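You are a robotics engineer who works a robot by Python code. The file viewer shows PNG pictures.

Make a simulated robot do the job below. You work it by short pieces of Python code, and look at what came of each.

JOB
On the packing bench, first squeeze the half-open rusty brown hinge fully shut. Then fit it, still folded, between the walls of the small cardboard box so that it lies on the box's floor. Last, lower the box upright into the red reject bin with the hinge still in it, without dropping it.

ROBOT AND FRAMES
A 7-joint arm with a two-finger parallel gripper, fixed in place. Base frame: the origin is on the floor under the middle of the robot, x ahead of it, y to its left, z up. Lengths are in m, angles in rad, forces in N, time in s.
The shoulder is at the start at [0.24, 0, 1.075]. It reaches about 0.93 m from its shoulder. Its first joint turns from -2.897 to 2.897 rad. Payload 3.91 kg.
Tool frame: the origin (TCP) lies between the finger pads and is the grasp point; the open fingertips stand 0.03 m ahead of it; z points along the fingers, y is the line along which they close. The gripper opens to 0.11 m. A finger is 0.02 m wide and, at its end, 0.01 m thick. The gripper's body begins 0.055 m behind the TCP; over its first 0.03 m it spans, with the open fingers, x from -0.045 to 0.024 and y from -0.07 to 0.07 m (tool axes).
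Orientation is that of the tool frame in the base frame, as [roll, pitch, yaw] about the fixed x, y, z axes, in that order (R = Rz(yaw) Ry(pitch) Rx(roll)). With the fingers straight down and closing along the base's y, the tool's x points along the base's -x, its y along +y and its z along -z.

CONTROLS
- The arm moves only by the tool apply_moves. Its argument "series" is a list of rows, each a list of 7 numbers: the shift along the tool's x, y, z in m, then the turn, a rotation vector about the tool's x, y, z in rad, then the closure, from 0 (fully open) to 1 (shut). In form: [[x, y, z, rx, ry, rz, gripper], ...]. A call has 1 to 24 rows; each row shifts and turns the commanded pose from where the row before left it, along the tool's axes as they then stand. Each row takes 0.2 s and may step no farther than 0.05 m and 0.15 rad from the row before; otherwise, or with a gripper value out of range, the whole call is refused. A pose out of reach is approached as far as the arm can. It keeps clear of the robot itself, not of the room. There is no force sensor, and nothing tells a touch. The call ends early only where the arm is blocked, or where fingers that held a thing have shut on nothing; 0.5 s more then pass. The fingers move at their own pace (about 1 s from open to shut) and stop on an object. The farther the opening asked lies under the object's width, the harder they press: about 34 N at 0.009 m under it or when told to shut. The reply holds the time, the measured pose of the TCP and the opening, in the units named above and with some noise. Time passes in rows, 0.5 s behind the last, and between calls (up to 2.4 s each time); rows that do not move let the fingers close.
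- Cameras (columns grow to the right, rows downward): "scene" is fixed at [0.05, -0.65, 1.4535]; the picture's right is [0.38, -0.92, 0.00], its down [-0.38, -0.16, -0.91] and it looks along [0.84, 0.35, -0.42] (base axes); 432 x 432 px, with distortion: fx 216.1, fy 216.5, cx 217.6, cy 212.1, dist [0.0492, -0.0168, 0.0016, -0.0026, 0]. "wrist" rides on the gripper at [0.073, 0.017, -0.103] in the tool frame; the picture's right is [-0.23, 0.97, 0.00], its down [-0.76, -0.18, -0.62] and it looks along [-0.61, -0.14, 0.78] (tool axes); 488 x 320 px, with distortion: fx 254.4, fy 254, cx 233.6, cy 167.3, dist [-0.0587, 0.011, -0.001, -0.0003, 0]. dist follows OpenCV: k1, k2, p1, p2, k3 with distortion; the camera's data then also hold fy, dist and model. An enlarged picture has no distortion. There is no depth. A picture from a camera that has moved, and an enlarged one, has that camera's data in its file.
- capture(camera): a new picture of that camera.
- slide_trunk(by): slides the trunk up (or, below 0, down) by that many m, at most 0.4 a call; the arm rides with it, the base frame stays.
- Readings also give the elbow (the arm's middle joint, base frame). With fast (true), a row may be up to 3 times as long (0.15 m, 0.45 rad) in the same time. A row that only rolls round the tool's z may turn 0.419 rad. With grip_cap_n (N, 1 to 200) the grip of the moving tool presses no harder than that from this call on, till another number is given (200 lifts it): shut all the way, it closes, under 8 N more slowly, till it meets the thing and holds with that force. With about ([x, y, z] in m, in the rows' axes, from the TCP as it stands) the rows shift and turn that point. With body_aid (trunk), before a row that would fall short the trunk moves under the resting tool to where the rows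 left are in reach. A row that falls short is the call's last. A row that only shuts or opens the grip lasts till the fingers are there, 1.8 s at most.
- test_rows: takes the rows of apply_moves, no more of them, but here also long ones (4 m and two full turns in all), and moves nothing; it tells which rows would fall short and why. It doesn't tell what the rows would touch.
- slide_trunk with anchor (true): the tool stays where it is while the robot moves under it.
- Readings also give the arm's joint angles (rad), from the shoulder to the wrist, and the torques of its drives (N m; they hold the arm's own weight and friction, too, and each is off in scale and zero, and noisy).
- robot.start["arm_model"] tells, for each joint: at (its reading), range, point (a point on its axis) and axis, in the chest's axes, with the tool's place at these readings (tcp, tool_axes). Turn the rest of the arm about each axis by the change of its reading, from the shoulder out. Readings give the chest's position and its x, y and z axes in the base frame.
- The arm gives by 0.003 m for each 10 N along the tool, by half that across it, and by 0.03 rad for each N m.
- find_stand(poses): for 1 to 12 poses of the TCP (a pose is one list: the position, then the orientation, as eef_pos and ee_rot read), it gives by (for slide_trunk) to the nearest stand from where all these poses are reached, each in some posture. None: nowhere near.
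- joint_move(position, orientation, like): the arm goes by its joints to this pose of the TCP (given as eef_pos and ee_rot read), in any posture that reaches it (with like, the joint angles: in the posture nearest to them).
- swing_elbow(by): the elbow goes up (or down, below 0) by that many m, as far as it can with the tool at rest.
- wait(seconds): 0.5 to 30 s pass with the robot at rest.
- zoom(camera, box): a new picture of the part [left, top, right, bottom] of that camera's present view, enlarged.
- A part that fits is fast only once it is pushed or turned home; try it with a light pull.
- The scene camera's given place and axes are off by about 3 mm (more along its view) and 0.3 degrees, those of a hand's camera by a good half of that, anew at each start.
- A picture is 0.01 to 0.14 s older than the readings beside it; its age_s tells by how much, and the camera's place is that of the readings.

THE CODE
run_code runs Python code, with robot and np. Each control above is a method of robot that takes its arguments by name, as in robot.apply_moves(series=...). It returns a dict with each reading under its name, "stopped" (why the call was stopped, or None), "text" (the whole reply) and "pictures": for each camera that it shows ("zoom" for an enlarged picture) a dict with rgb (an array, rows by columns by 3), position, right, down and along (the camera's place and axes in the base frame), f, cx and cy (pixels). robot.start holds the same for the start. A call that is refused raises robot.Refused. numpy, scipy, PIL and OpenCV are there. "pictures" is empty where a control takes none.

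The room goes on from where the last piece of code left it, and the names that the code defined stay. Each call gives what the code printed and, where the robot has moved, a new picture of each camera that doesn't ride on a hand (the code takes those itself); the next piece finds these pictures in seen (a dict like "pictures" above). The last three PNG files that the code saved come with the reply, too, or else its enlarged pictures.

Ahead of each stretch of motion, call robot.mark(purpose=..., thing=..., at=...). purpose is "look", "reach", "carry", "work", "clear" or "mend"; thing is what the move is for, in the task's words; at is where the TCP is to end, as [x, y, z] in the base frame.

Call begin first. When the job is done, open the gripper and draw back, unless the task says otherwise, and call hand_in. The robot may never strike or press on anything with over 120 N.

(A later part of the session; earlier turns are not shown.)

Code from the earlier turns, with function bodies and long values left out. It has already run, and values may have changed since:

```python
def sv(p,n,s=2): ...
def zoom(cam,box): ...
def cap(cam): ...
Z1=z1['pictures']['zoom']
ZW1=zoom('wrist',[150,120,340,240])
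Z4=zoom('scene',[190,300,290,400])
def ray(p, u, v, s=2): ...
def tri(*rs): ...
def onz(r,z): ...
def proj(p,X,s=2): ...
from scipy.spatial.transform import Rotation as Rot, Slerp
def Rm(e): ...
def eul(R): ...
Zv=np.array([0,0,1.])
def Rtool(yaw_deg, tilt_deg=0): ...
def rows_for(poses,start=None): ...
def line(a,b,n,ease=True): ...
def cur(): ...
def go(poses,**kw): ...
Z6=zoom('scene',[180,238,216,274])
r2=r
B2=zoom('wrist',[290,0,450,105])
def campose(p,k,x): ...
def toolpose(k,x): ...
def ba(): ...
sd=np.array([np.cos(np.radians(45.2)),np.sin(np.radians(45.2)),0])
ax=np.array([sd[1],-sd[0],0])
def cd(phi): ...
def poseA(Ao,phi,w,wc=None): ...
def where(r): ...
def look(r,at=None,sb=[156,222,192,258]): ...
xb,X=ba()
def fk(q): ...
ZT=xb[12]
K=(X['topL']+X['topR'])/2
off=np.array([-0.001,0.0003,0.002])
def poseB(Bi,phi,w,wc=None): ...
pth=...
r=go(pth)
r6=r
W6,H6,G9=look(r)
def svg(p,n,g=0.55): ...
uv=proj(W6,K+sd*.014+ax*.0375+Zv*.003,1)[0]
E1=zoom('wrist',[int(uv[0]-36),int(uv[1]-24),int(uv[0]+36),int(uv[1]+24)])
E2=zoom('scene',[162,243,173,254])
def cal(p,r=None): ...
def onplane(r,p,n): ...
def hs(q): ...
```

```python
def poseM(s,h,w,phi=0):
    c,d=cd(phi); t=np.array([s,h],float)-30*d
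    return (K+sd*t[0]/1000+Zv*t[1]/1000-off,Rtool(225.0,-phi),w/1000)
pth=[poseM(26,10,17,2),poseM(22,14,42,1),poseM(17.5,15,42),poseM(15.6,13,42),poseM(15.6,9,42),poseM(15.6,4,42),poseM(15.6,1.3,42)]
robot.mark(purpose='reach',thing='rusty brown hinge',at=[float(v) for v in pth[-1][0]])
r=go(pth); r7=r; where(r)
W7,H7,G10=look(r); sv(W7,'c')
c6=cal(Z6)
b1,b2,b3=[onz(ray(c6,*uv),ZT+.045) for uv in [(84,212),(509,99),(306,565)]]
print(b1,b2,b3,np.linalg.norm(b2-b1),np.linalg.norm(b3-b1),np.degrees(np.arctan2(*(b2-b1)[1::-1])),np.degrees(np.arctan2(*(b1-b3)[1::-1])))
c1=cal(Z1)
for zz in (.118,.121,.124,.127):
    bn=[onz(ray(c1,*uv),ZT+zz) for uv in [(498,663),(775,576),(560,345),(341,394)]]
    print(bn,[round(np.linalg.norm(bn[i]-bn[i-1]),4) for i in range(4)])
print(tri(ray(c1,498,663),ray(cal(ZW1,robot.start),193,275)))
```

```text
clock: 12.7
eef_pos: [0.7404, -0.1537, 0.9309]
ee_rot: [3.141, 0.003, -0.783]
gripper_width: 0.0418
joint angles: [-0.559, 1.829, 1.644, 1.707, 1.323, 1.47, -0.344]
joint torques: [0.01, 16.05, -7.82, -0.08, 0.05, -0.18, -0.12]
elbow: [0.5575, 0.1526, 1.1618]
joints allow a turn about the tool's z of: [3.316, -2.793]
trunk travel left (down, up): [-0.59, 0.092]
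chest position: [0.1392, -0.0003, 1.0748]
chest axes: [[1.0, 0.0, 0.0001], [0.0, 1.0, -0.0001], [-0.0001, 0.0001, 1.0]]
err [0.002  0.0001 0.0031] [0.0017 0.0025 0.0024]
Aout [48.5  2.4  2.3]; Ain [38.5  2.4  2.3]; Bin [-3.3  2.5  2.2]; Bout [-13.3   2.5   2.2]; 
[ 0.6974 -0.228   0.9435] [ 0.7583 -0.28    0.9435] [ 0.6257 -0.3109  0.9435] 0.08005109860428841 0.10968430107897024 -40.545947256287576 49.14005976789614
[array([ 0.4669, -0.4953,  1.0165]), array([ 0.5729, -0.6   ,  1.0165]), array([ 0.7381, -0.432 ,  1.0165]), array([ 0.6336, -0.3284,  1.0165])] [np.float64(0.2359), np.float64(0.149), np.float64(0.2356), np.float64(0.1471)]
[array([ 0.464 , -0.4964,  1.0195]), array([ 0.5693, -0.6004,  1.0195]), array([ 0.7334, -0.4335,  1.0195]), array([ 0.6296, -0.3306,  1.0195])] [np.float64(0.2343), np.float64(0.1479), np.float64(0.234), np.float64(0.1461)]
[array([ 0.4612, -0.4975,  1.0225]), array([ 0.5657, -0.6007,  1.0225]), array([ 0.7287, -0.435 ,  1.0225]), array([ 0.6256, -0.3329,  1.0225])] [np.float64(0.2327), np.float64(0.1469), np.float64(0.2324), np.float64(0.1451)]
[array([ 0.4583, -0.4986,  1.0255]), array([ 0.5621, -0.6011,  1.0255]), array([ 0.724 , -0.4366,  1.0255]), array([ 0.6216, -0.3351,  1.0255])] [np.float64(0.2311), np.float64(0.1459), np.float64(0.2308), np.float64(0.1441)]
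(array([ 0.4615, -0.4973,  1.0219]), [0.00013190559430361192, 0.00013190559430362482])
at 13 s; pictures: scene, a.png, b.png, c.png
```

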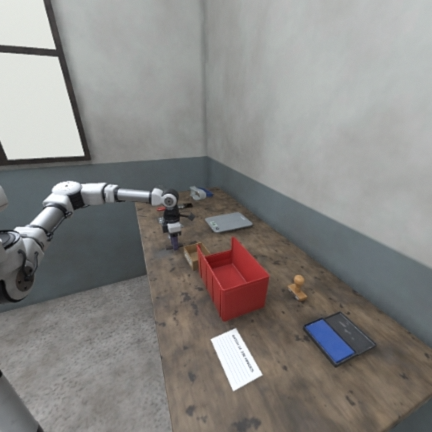

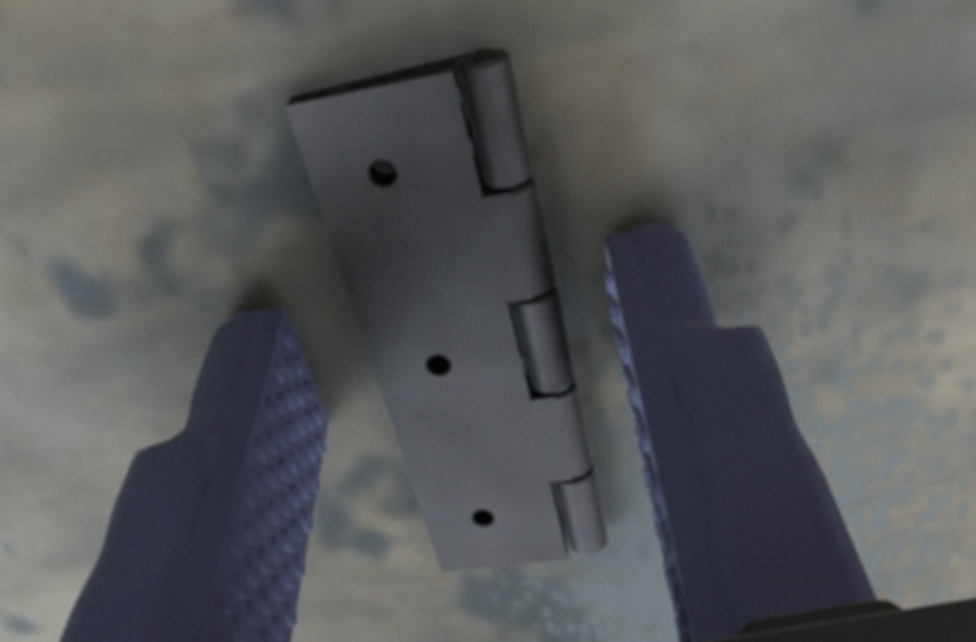

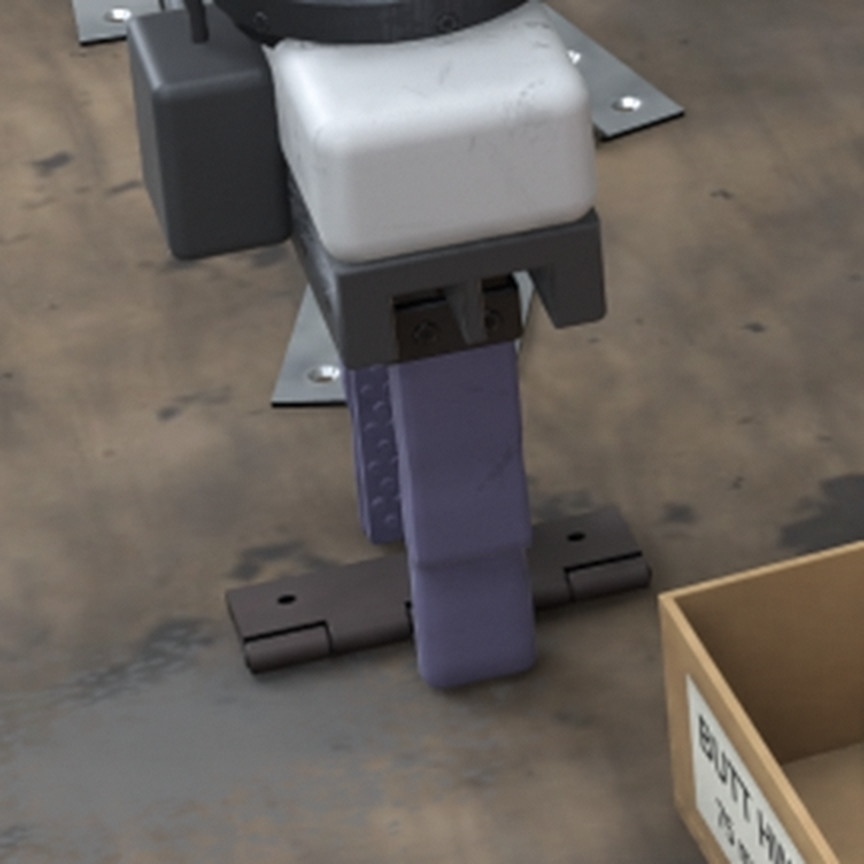

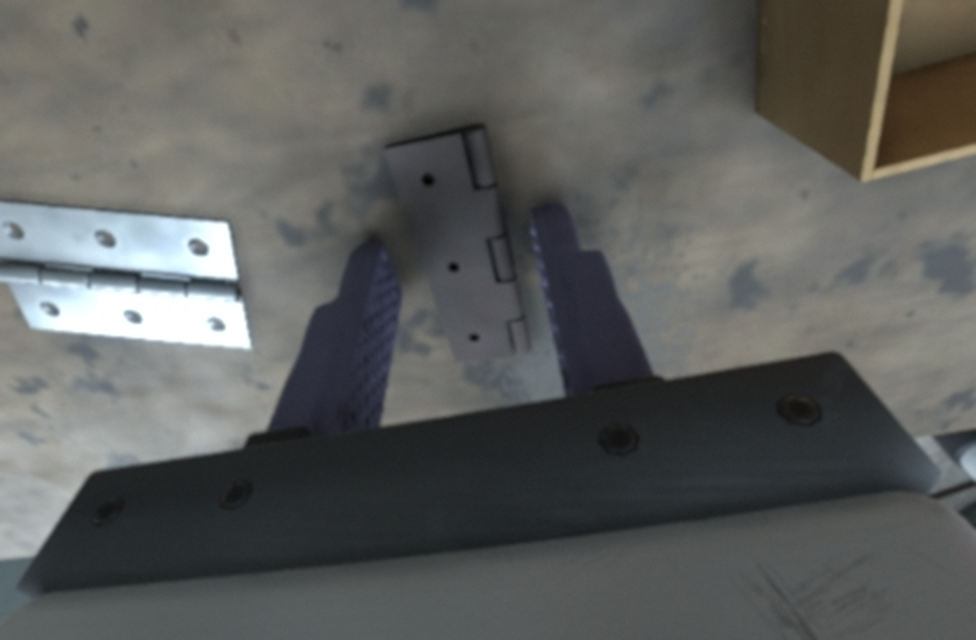

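```python
p,R,w=cur()
p1=p-sd*0.0015-ax*0.0015-Zv*0.0011
r=go([(p1,R,0.034),(p1,R,0.0),(p1,R,0.0)],grip_cap_n=20); r8=r; where(r)
W8,H8,G11=look(r)
```

```text
clock: 14.2
eef_pos: [0.7365, -0.1541, 0.9303]
ee_rot: [-3.139, 0.0, -0.782]
gripper_width: 0.0254
joint angles: [-0.564, 1.829, 1.642, 1.721, 1.325, 1.463, -0.353]
joint torques: [-0.59, 15.24, -6.56, 0.17, -0.13, 0.24, -0.08]
elbow: [0.5541, 0.1575, 1.1633]
joints allow a turn about the tool's z of: [3.316, -2.793]
trunk travel left (down, up): [-0.59, 0.092]
chest position: [0.139, -0.0002, 1.0748]
chest axes: [[1.0, 0.0, 0.0004], [0.0, 1.0, -0.0001], [-0.0004, 0.0001, 1.0]]
err [ 0.0003 -0.0003  0.0036] [ 0.0018 -0.0018  0.0034]
Aout [37.3  1.9 -0.1]; Ain [27.3  1.9 -0.1]; Bin [ 1.9  1.8 -0.2]; Bout [-8.1  1.8 -0.2];
at 14 s; pictures: scene, a.png, b.png
```

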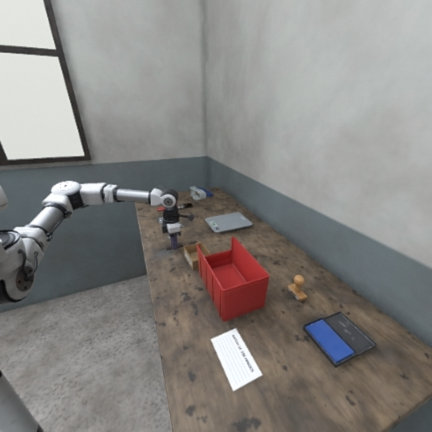

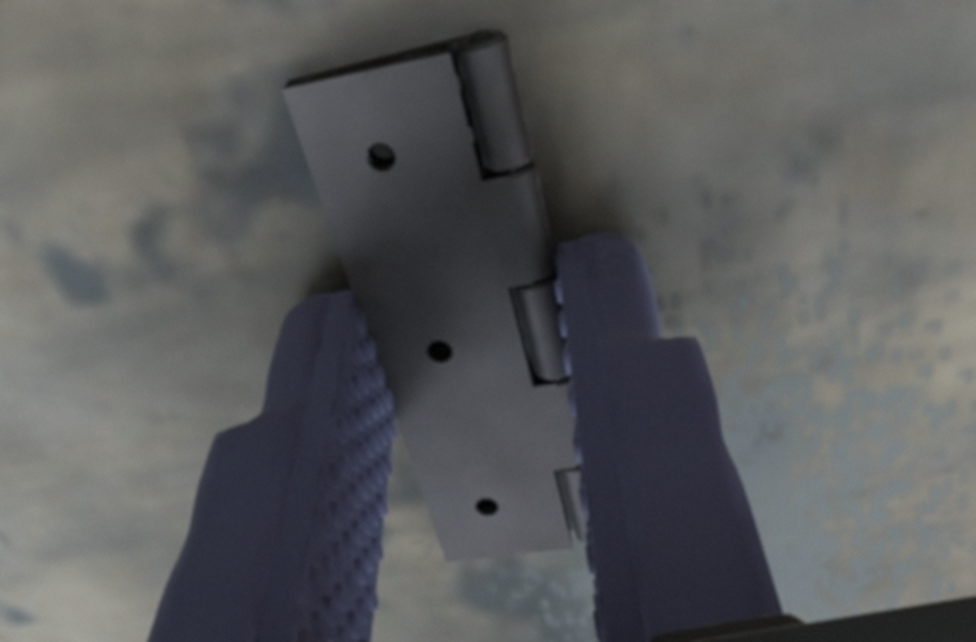

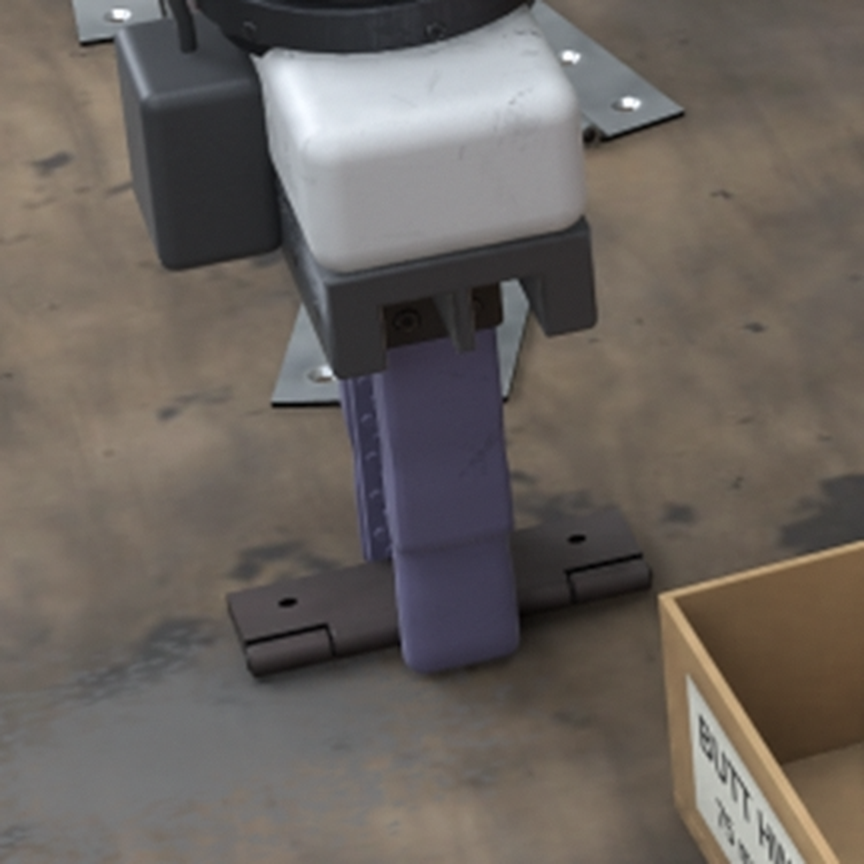

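```python
off=np.array([0.0,0.0,0.002])
BC=(b2+b3)/2; BC[2]=ZT; YB=319.25
def sm(t,a=0,b=1):
    t=np.clip((t-a)/(b-a),0,1); return 0.4*t+0.6*(0.5-0.5*np.cos(np.pi*t))
p,R,w=cur(); q=BC+Zv*(0.03+0.062)-off
n=18; pth=[]
for i in range(1,n+1):
    t=i/n
    pos=p+(q-p)*sm(t,0.2,1); pos[2]=p[2]+(q[2]+0.012-p[2])*sm(t,0,0.36)-0.012*sm(t,0.8,1)
    pth.append((pos,Rtool(225+(YB-225)*sm(t,0.14,1)),0.0))
rows=np.array(rows_for(pth)); print(np.linalg.norm(rows[:,:3],axis=1).max(),np.linalg.norm(rows[:,3:6],axis=1).max())
t=robot.test_rows(series=rows_for(pth)); print(t['text']); assert 'every row' in t['text']
robot.mark(purpose='carry',thing='rusty brown hinge',at=[float(v) for v in BC+Zv*0.034])
r=go(pth); r9=r
W9=cap('wrist'); sv(W9,'a')
H9=zoom('wrist',[90,10,370,210]); sv(H9,'b')
G12=zoom('scene',[165,200,235,270]); sv(G12,'c')
```

```text
0.015209346772609881 0.14236723504351637
every row is in reach
clock: 18.2
eef_pos: [0.6899, -0.296, 0.9896]
ee_rot: [-3.14, -0.003, 0.862]
gripper_width: 0.0254
joint angles: [-0.241, 1.916, 1.6, 1.595, 1.227, 1.536, -2.204]
joint torques: [-0.85, 17.62, -8.91, -1.27, -0.06, 0.16, -0.05]
elbow: [0.5789, 0.0466, 1.1961]
joints allow a turn about the tool's z of: [5.236, -0.873]
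trunk travel left (down, up): [-0.59, 0.092]
chest position: [0.1411, 0.0011, 1.0759]
chest axes: [[1.0, 0.0, 0.0], [0.0, 1.0, 0.0], [0.0, 0.0, 1.0]]
err [-0.0021 -0.0005  0.0011] [ 0.0033 -0.0007  0.0024]
at 18 s; pictures: scene, a.png, b.png, c.png
```

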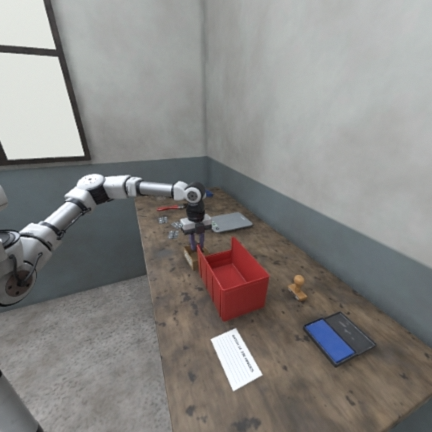

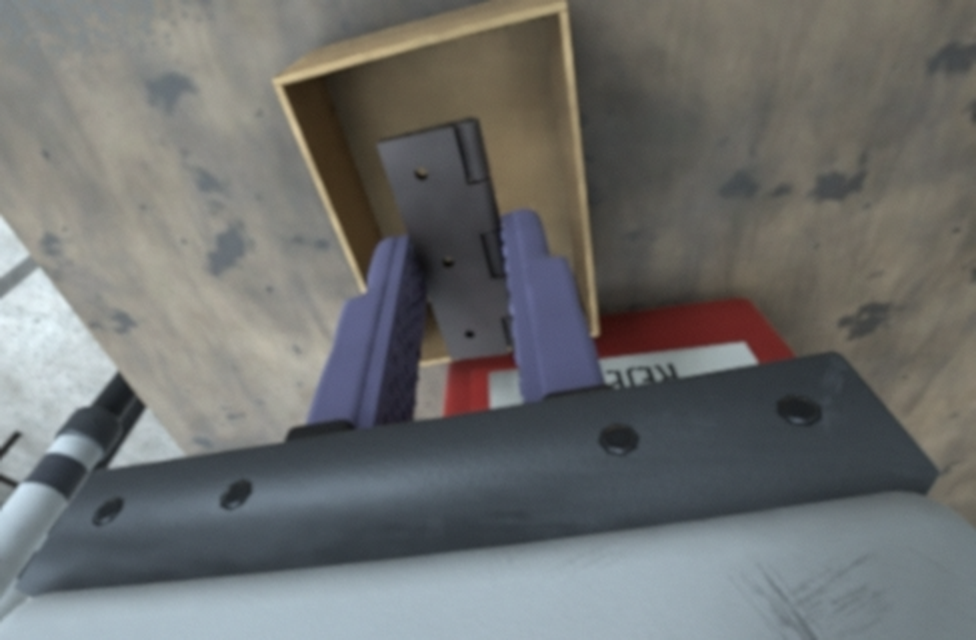

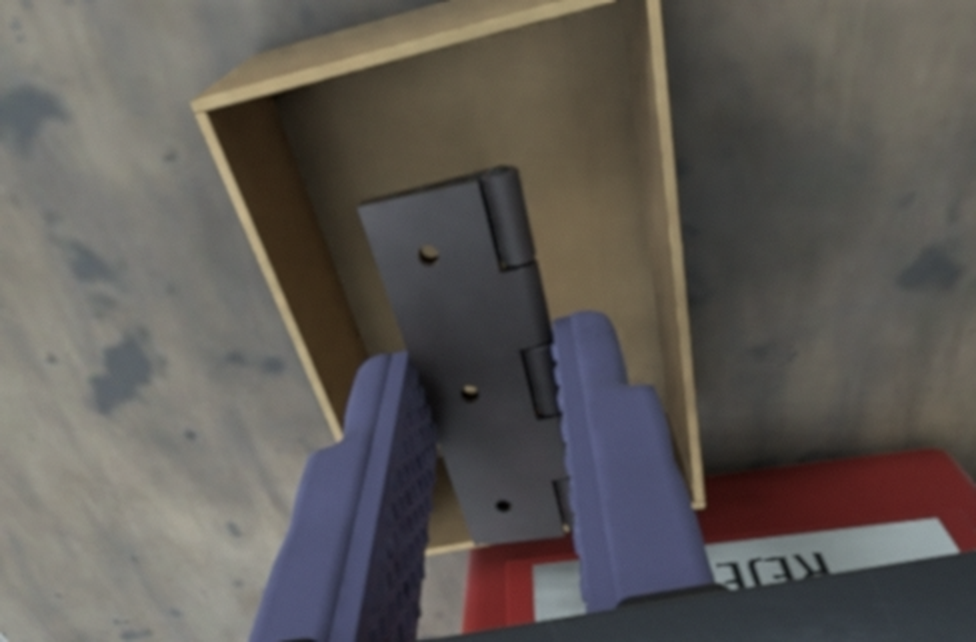

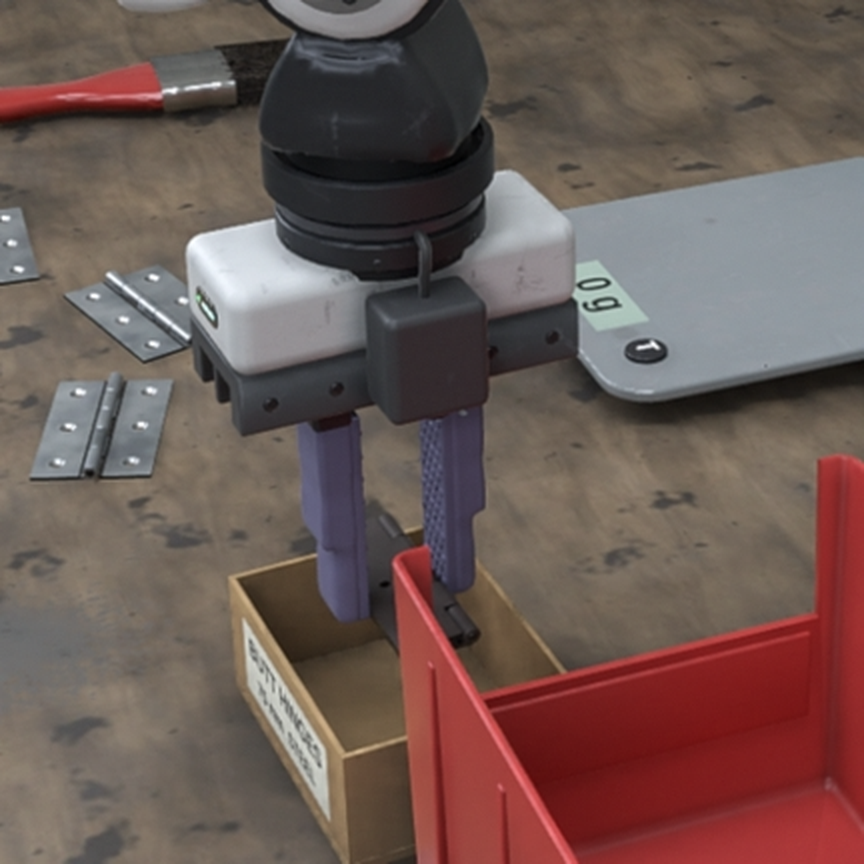

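```python
c9=cal(W9,r9);h9=cal(H9,r9)
k1,k2,k4=onz(ray(h9,191,104),ZT+.045),onz(ray(c9,567,3),ZT+.045),onz(ray(h9,706,509),ZT+.045)
print(k1,k2,k4,(k1+k4)/2,BC)
ub=np.array([np.cos(np.radians(49.25)),np.sin(np.radians(49.25)),0]); vb=np.array([ub[1],-ub[0],0])
fl=[onplane(ray(cal(B2,r2),116,245),b1,ub)[2]-ZT, onplane(ray(c6,512,296),b1-ub*.002,ub)[2]-ZT, onplane(ray(c6,322,773),b3,ub)[2]-ZT]
print(fl)
assert np.linalg.norm(((k1+k4)/2-BC)[:2])<0.003 and 0.001<np.mean(fl)<0.006
q=BC+np.array([0.001,0,0]); q[2]=0.9303+np.mean(fl)-0.0028
r=go(line(cur(),(q,Rtool(YB),0.0),7)); r10=r
W10=cap('wrist'); sv(W10,'a')
G13=zoom('scene',[165,210,235,280]); sv(G13,'b')
```

```text
[ 0.698  -0.2283  0.9435] [ 0.758  -0.2802  0.9435] [ 0.6868 -0.363   0.9435] [ 0.6924 -0.2956  0.9435] [ 0.692  -0.2955  0.8985]
[np.float64(0.002335758587016401), np.float64(0.004393295694534838), np.float64(0.0037690569487099923)]
clock: 19.8
eef_pos: [0.6935, -0.2953, 0.9339]
ee_rot: [-3.139, 0.0, 0.857]
gripper_width: 0.0254
joint angles: [-0.241, 1.85, 1.674, 1.635, 1.299, 1.456, -2.222]
joint torques: [-0.26, 15.01, -6.42, 0.15, 0.07, -0.39, -0.12]
elbow: [0.5861, 0.0499, 1.1718]
joints allow a turn about the tool's z of: [5.236, -0.873]
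trunk travel left (down, up): [-0.59, 0.092]
chest position: [0.141, 0.0012, 1.076]
chest axes: [[1.0, 0.0, 0.0001], [0.0, 1.0, -0.0001], [-0.0001, 0.0001, 1.0]]
err [0.0005 0.0002 0.0029] [ 0.0017  0.002  -0.0026]
at 20 s; pictures: scene, a.png, b.png
```

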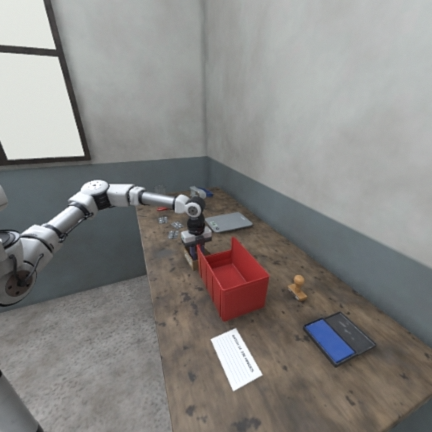

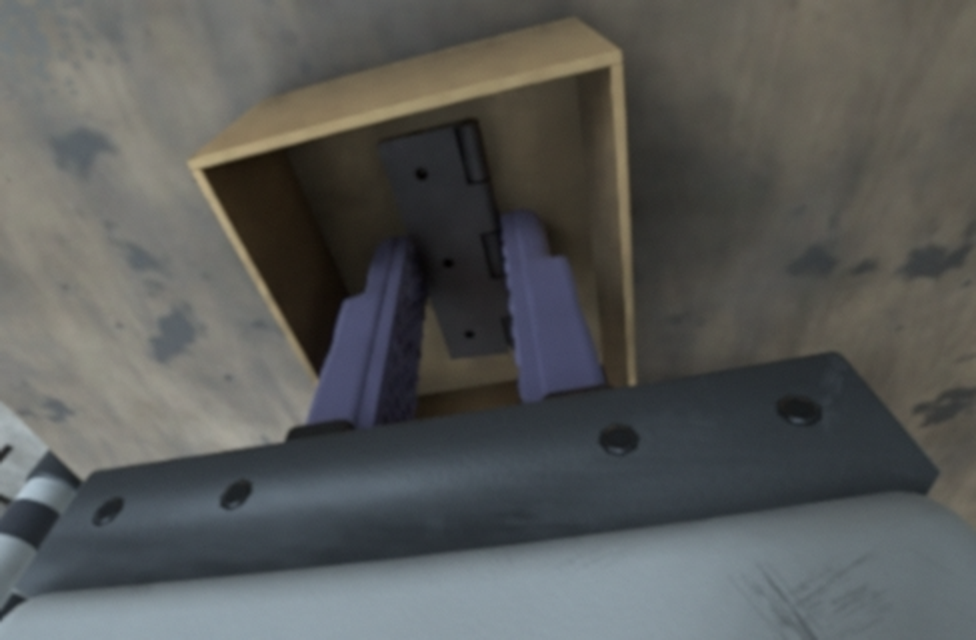

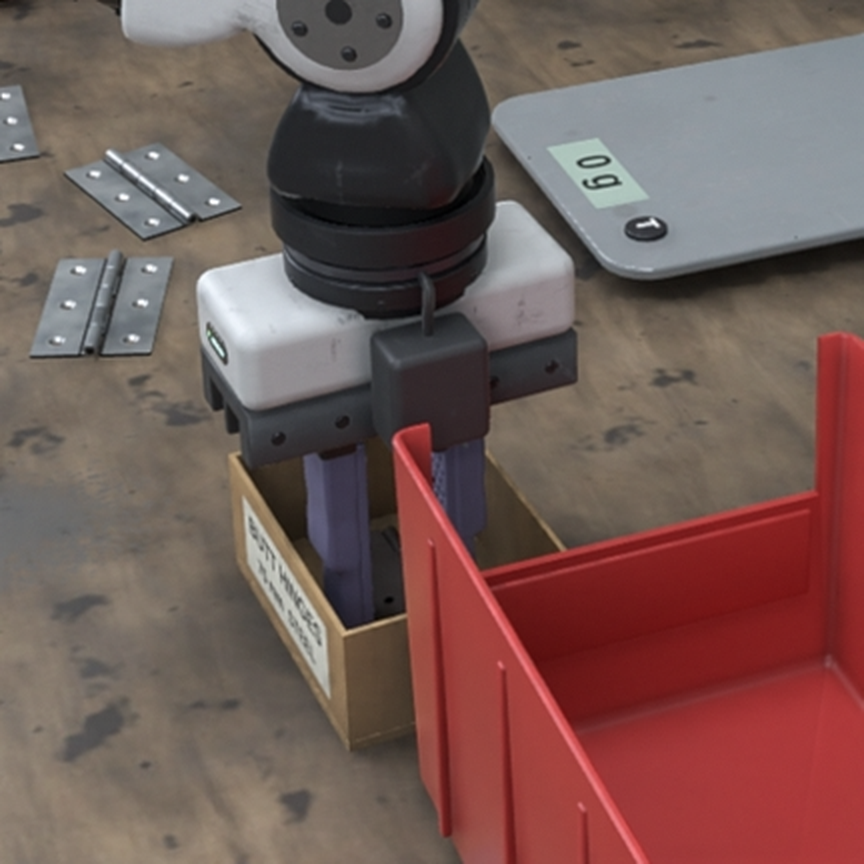

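```python
p,R,w=cur()
top=BC+Zv*(0.03+0.066)-off
robot.mark(purpose='clear',thing='rusty brown hinge',at=[float(v) for v in top])
pth=[(p,R,0.034)]+line((p,R,0.034),(top-Zv*0.008,R,0.034),4)+[(top,R,0.100)]
r=go(pth); r11=r
W11=cap('wrist'); sv(W11,'a')
uv=proj(W11,BC+Zv*0.006,1)[0]
H11=zoom('wrist',[int(uv[0]-90),int(uv[1]-62),int(uv[0]+90),int(uv[1]+56)]); svg(H11,'b',0.7)
G14=zoom('scene',[165,210,235,280]); sv(G14,'c')
```

```text
clock: 22.5
eef_pos: [0.6922, -0.2938, 0.9938]
ee_rot: [3.138, -0.002, 0.856]
gripper_width: 0.0999
joint angles: [-0.248, 1.925, 1.6, 1.597, 1.218, 1.534, -2.196]
joint torques: [-0.73, 16.85, -8.53, -1.1, 0.0, 0.1, -0.11]
elbow: [0.5764, 0.0496, 1.1996]
joints allow a turn about the tool's z of: [5.236, -0.873]
trunk travel left (down, up): [-0.59, 0.092]
chest position: [0.1411, 0.0011, 1.0759]
chest axes: [[1.0, 0.0, 0.0], [0.0, 1.0, 0.0], [0.0, 0.0, 1.0]]
err [0.0002 0.0017 0.0013] [-0.0008 -0.004  -0.0036]
at 22 s; pictures: scene, a.png, b.png, c.png
```

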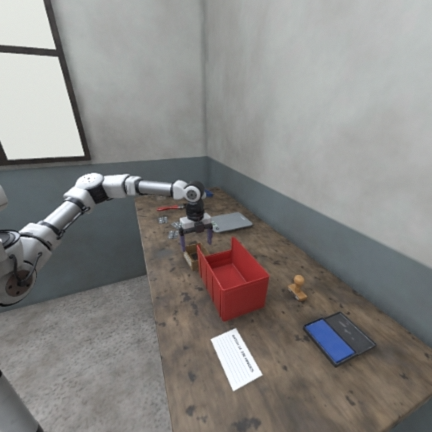

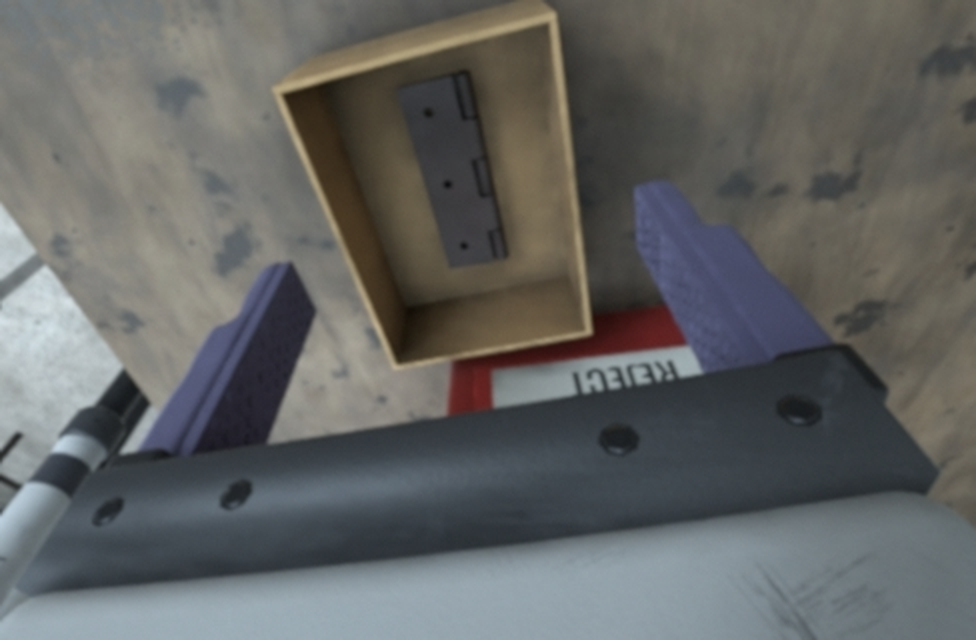

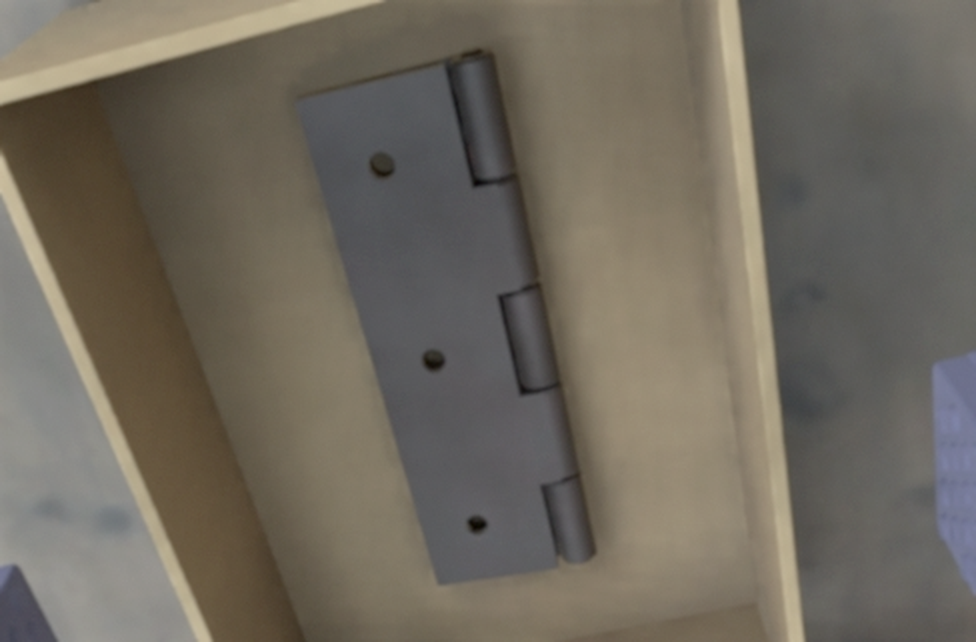

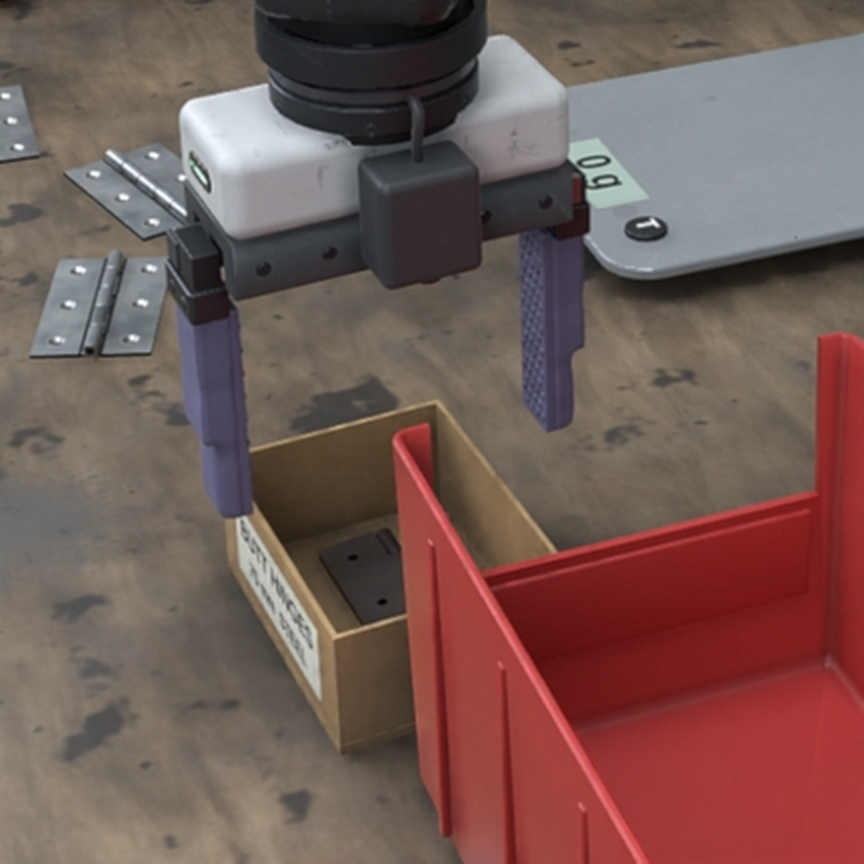

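```python
c11=cal(W11,r11)
ks=np.array([onz(ray(c11,*uv),ZT+.045) for uv in [(273,90),(556,13),(593,335),(393,370)]])
print(ks,[np.linalg.norm(ks[i]-ks[i-1]) for i in range(4)])
BC2=ks.mean(0); BC2[2]=ZT
dl=ks[0]+ks[1]-ks[2]-ks[3]; YB2=np.degrees(np.arctan2(dl[1],dl[0]))+270
print(BC2,YB2)
assert abs(YB2-YB)<5 and np.linalg.norm(BC2-BC)<0.008
q=BC2+Zv*(0.03+0.022)-off
robot.mark(purpose='reach',thing='small cardboard box',at=[float(v) for v in q])
p,R,w=cur()
pth=line(cur(),(q,Rtool(YB2),0.100),5)
pth=[(np.r_[(p+(q-p)*min(1,(i+1)/2))[:2],a[2]],b,c) for i,(a,b,c) in enumerate(pth)]
pth+=[(q,Rtool(YB2),0.0)]
r=go(pth,grip_cap_n=12); r12=r
W12=cap('wrist'); sv(W12,'a')
G15=zoom('scene',[160,200,280,320]); sv(G15,'b')
```

```text
[[ 0.6946 -0.2273  0.9435]
 [ 0.7547 -0.2788  0.9435]
 [ 0.6837 -0.3618  0.9435]
 [ 0.6232 -0.309   0.9435]] [np.float64(0.10850220680287055), np.float64(0.07915098138375097), np.float64(0.10921509782137463), np.float64(0.08021924375347277)]
[ 0.6891 -0.2942  0.8985] 319.1478930813768
clock: 26.1
eef_pos: [0.6891, -0.294, 0.9487]
ee_rot: [3.14, -0.002, 0.856]
gripper_width: 0.0784
joint angles: [-0.246, 1.874, 1.66, 1.641, 1.274, 1.466, -2.222]
joint torques: [-0.73, 17.34, -8.81, -0.67, 0.02, 0.06, -0.11]
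elbow: [0.5846, 0.049, 1.1781]
joints allow a turn about the tool's z of: [5.236, -0.873]
trunk travel left (down, up): [-0.59, 0.092]
chest position: [0.1411, 0.0011, 1.0759]
chest axes: [[1.0, 0.0, 0.0], [0.0, 1.0, 0.0], [0.0, 0.0, 1.0]]
err [0.     0.0002 0.0002] [ 0.0005 -0.0025 -0.0018]
at 26 s; pictures: scene, a.png, b.png
```

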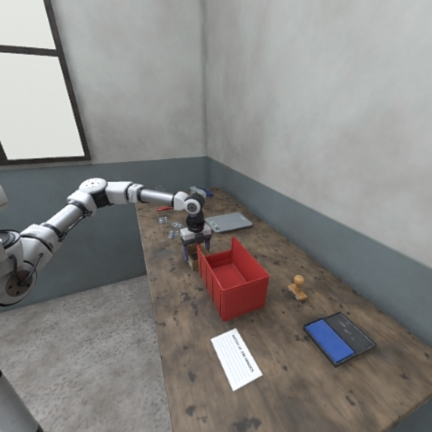

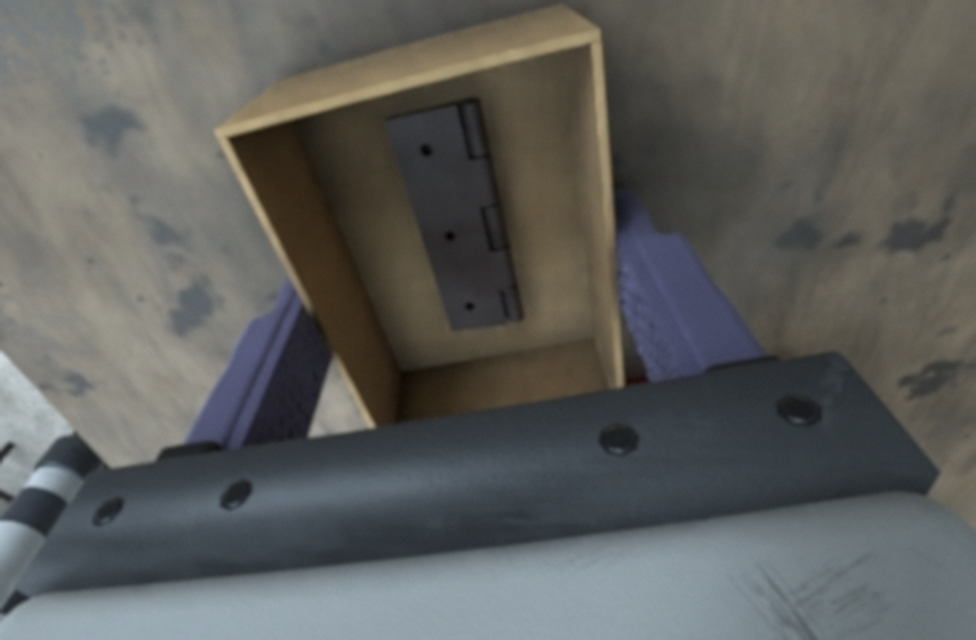

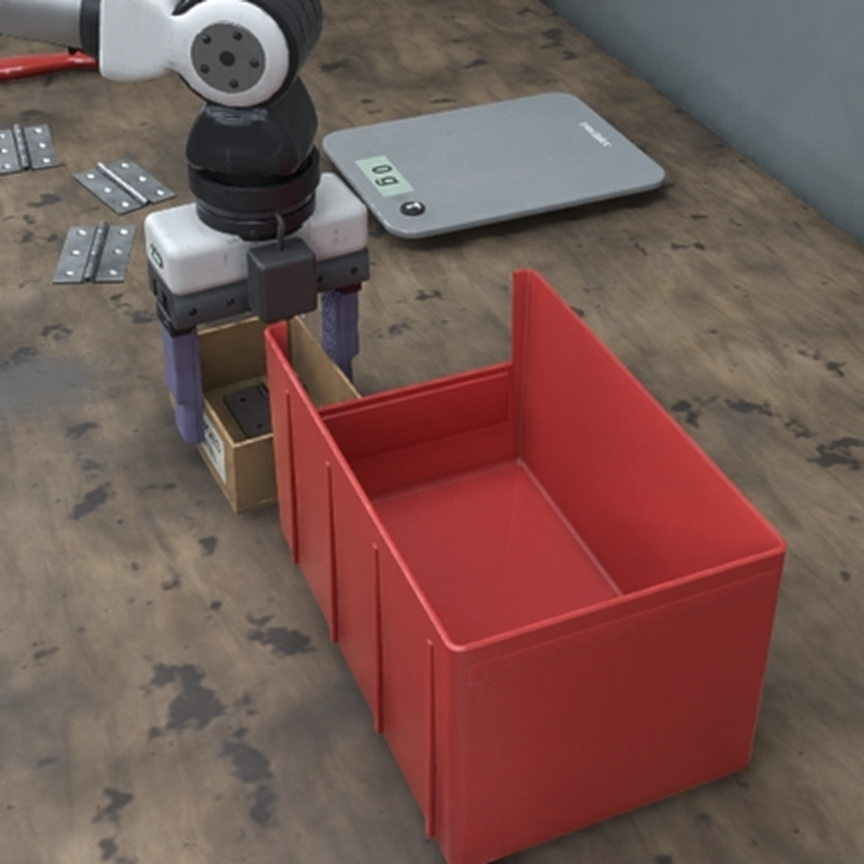

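```python
p11,R11=np.array(r11['eef_pos']),Rm(r11['ee_rot']); g=cal(G14)
for uv in [(237,302),(575,232),(232,240),(568,160)]:
    print(R11.T@(onplane(ray(g,*uv),p11+R11@np.array([-.022,0,0]),R11[:,0])-p11))
g=cal(G15)
top4=np.array([onz(ray(g,*uv),1.022) for uv in [(450,653),(788,547),(529,268),(263,327)]])
print(top4,[np.linalg.norm(top4[i]-top4[i-1]) for i in range(4)])
NC=top4.mean(0); dl=top4[2]+top4[3]-top4[0]-top4[1]; YN=np.degrees(np.arctan2(dl[1],dl[0])); print(NC,YN)
un=dl/np.linalg.norm(dl); vn=np.array([un[1],-un[0],0])
def nb(q): return np.round([(q-NC)@un*1000,(q-NC)@vn*1000,(q[2]-ZT)*1000],1)
for hz in (0.002,0.003,0.005): print([nb(onz(ray(g,*uv),ZT+hz)) for uv in [(520,459),(622,594),(375,499)]])
print('outer bottom',[nb(onz(ray(cal(Z4),*uv),ZT)) for uv in [(290,203),(644,74)]],[nb(onz(ray(cal(ZW1,robot.start),*uv),ZT)) for uv in [(238,95),(668,307),(450,198)]],nb(onz(ray(h9,940,448),ZT)))
print('inner top',[nb(onz(ray(g,*uv),1.022)) for uv in [(456,643),(777,545)]])
N1=zoom('scene',[196,232,276,312]); sv(N1,'a')
```

```text
[-0.022  -0.0539 -0.0537]
[-0.022   0.0568 -0.0496]
[-0.022  -0.054  -0.0749]
[-0.022   0.0548 -0.0757]
[[ 0.4596 -0.4963  1.022 ]
 [ 0.5659 -0.6015  1.022 ]
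 [ 0.7309 -0.4345  1.022 ]
 [ 0.6264 -0.3304  1.022 ]] [np.float64(0.2352562042975256), np.float64(0.1495816993896368), np.float64(0.23473873383359575), np.float64(0.14742393550479826)]
[ 0.5957 -0.4657  1.022 ] 45.09947596989962
[array([113.7,  70.3,   2. ]), array([-1.6, 70.7,  2. ]), array([112.8, -17.2,   2. ])]
[array([112.5,  69.7,   3. ]), array([-2.6, 70.1,  3. ]), array([111.7, -17.6,   3. ])]
[array([110.2,  68.5,   5. ]), array([-4.4, 69. ,  5. ]), array([109.4, -18.4,   5. ])]
outer bottom [array([-114.6,  -69. ,    0. ]), array([-114.5,   71.6,    0. ])] [array([-113.9,  -69.1,    0. ]), array([111.9, -70.3,   0. ]), array([-10.3, -70.3,   0. ])] [111.5  69.4   0. ]
inner top [array([-114. ,  -70.7,  123.5]), array([-114.5,   71.4,  123.5])]
at 26 s; pictures: a.png
```

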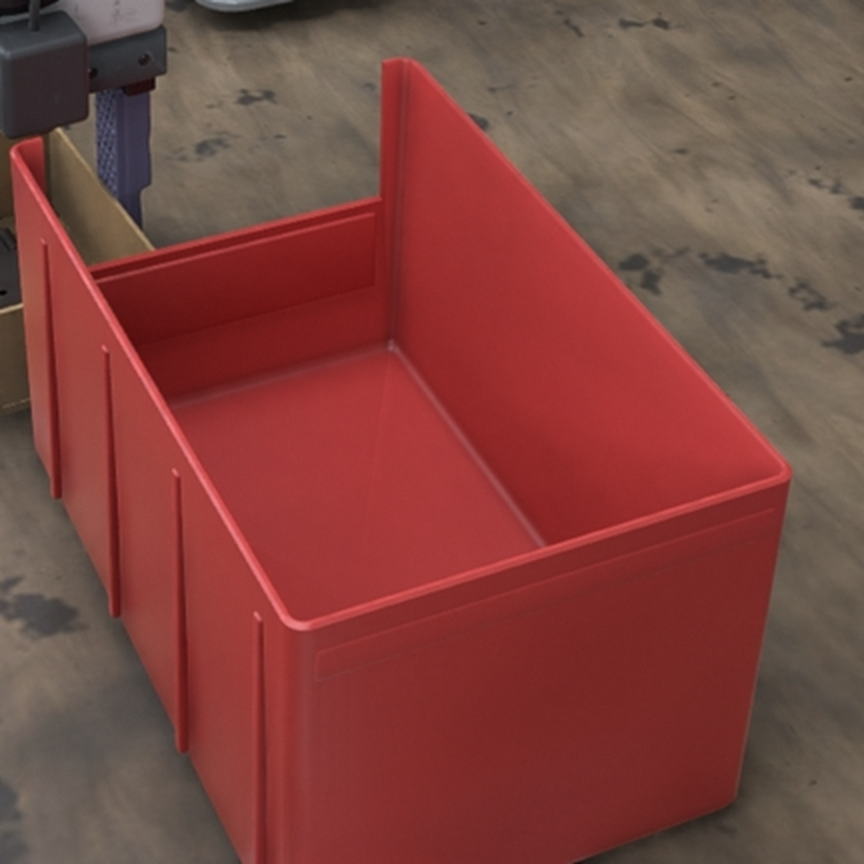

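```python
p,R,w=cur(); q=NC.copy(); q[2]=1.088
n=19; pth=[]
for i in range(1,n+1):
    t=i/n
    s_=np.clip((t-0.40)/0.6,0,1); s_=0.5-0.5*np.cos(np.pi*s_)
    pos=p+(q-p)*s_+un*0.004*np.sin(np.pi*min(1,t/0.55)); pos[2]=p[2]+(1.104-p[2])*sm(t,0,0.5)-(1.104-q[2])*sm(t,0.84,1)
    pth.append((pos,Rtool(YB2+(YN+270-YB2)*s_),0.0))
print(np.array([nb(a-Zv*(0.9487-ZT)) for a,b,c in pth]))
t=robot.test_rows(series=rows_for(pth+[(q-Zv*0.137,pth[-1][1],0.)])); print(t['text']); assert 'every row' in t['text']
robot.mark(purpose='carry',thing='small cardboard box',at=[float(NC[0]),float(NC[1]),0.952])
r=go(pth); r13=r
W13=cap('wrist'); sv(W13,'a')
G16=zoom('scene',[180,190,290,300]); sv(G16,'b')
```

```text
[[188.5 -54.9   8.8]
 [189.6 -54.9  22.7]
 [190.5 -54.9  40.5]
 [191.1 -54.9  61.2]
 [191.3 -54.9  83. ]
 [191.2 -54.9 104.5]
 [190.8 -54.9 123.9]
 [189.5 -54.8 139.9]
 [182.2 -52.9 151.4]
 [168.1 -49.1 155.3]
 [149.2 -43.7 155.3]
 [126.5 -37.1 155.3]
 [101.4 -29.7 155.3]
 [ 75.7 -22.2 155.3]
 [ 51.4 -15.1 155.3]
 [ 30.2  -8.9 155.2]
 [ 13.9  -4.1 150.6]
 [  3.5  -1.  143.7]
 [  0.    0.  139.3]]
every row is in reach
clock: 30.4
eef_pos: [0.5958, -0.4652, 1.0888]
ee_rot: [-3.138, -0.002, 0.788]
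gripper_width: 0.0783
joint angles: [0.244, 2.002, 1.553, 1.251, 1.164, 1.721, -2.318]
joint torques: [-1.1, 19.28, -8.21, -1.3, -0.04, 0.03, -0.14]
elbow: [0.5494, -0.1124, 1.2266]
joints allow a turn about the tool's z of: [5.236, -0.698]
trunk travel left (down, up): [-0.59, 0.092]
chest position: [0.1411, 0.001, 1.0755]
chest axes: [[1.0, 0.0, 0.0], [0.0, 1.0, 0.0001], [0.0, -0.0001, 1.0]]
err [0.0001 0.0005 0.0008] [0.004  0.0011 0.0009]
at 30 s; pictures: scene, a.png, b.png
```

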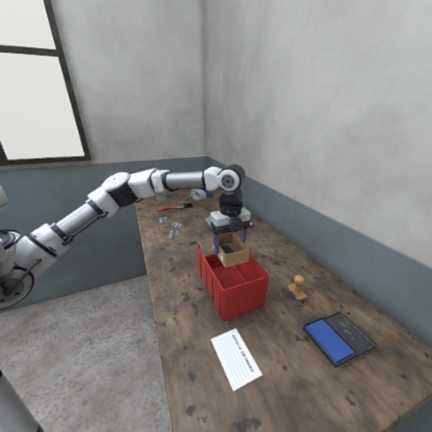

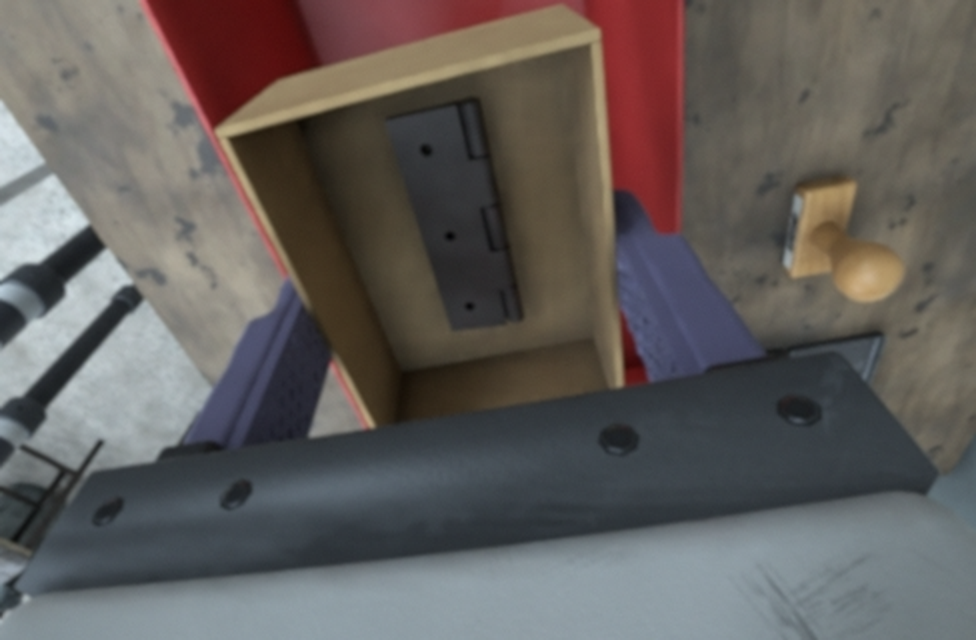

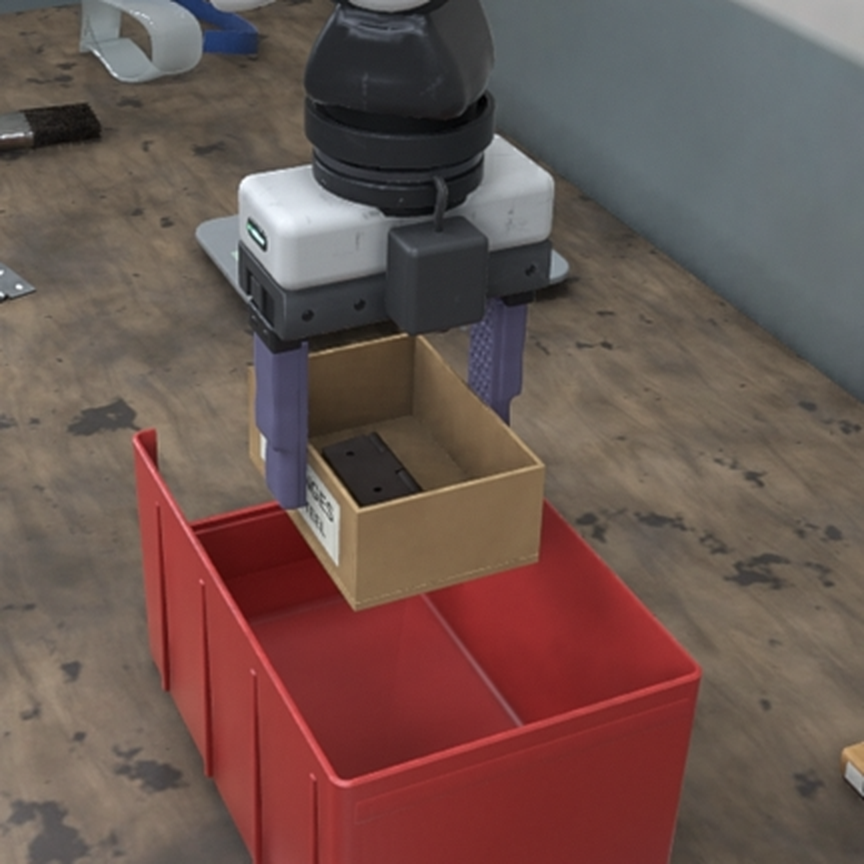

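```python
c13=cal(W13,r13)
e=[nb(onz(ray(c13,*uv),1.022)) for uv in [(140,2),(283,277),(684,2),(682,228)]]; print(e)
assert abs(e[0][1]+e[2][1])<8 and abs(e[1][1]+e[3][1])<8
p,R,w=cur(); q=p.copy(); q[2]=0.9505
pth=line(cur(),(q+Zv*0.007,R,0.),9)+[(q+Zv*0.0025,R,0.),(q,R,0.)]
r=go(pth); r14=r
P_,A_,T_=fk(r['joint angles']); print(np.cross(A_,T_-P_)[:,2])
W14=cap('wrist'); sv(W14,'a')
G17=zoom('scene',[180,215,290,325]); sv(G17,'b')
```

```text
[array([ 82.3, -77. , 123.5]), array([-13.3, -77.1, 123.5]), array([ 46.3,  74.2, 123.5]), array([-26.7,  74.7, 123.5])]
clock: 32.8
eef_pos: [0.5955, -0.4647, 0.9512]
ee_rot: [3.142, -0.001, 0.787]
gripper_width: 0.0783
joint angles: [0.204, 1.831, 1.663, 1.421, 1.3, 1.522, -2.395]
joint torques: [-0.42, 18.26, -8.23, -0.07, -0.03, -0.04, -0.13]
elbow: [0.574, -0.1071, 1.1664]
joints allow a turn about the tool's z of: [5.411, -0.698]
trunk travel left (down, up): [-0.59, 0.092]
chest position: [0.141, 0.0012, 1.0756]
chest axes: [[1.0, 0.0, 0.0001], [0.0, 1.0, -0.0002], [-0.0001, 0.0002, 1.0]]
err [-0.0002  0.001   0.0007] [ 0.001  -0.0004 -0.0001]
[-0.      0.4429 -0.3714 -0.0981  0.0003  0.0001 -0.    ]
at 33 s; pictures: scene, a.png, b.png
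```

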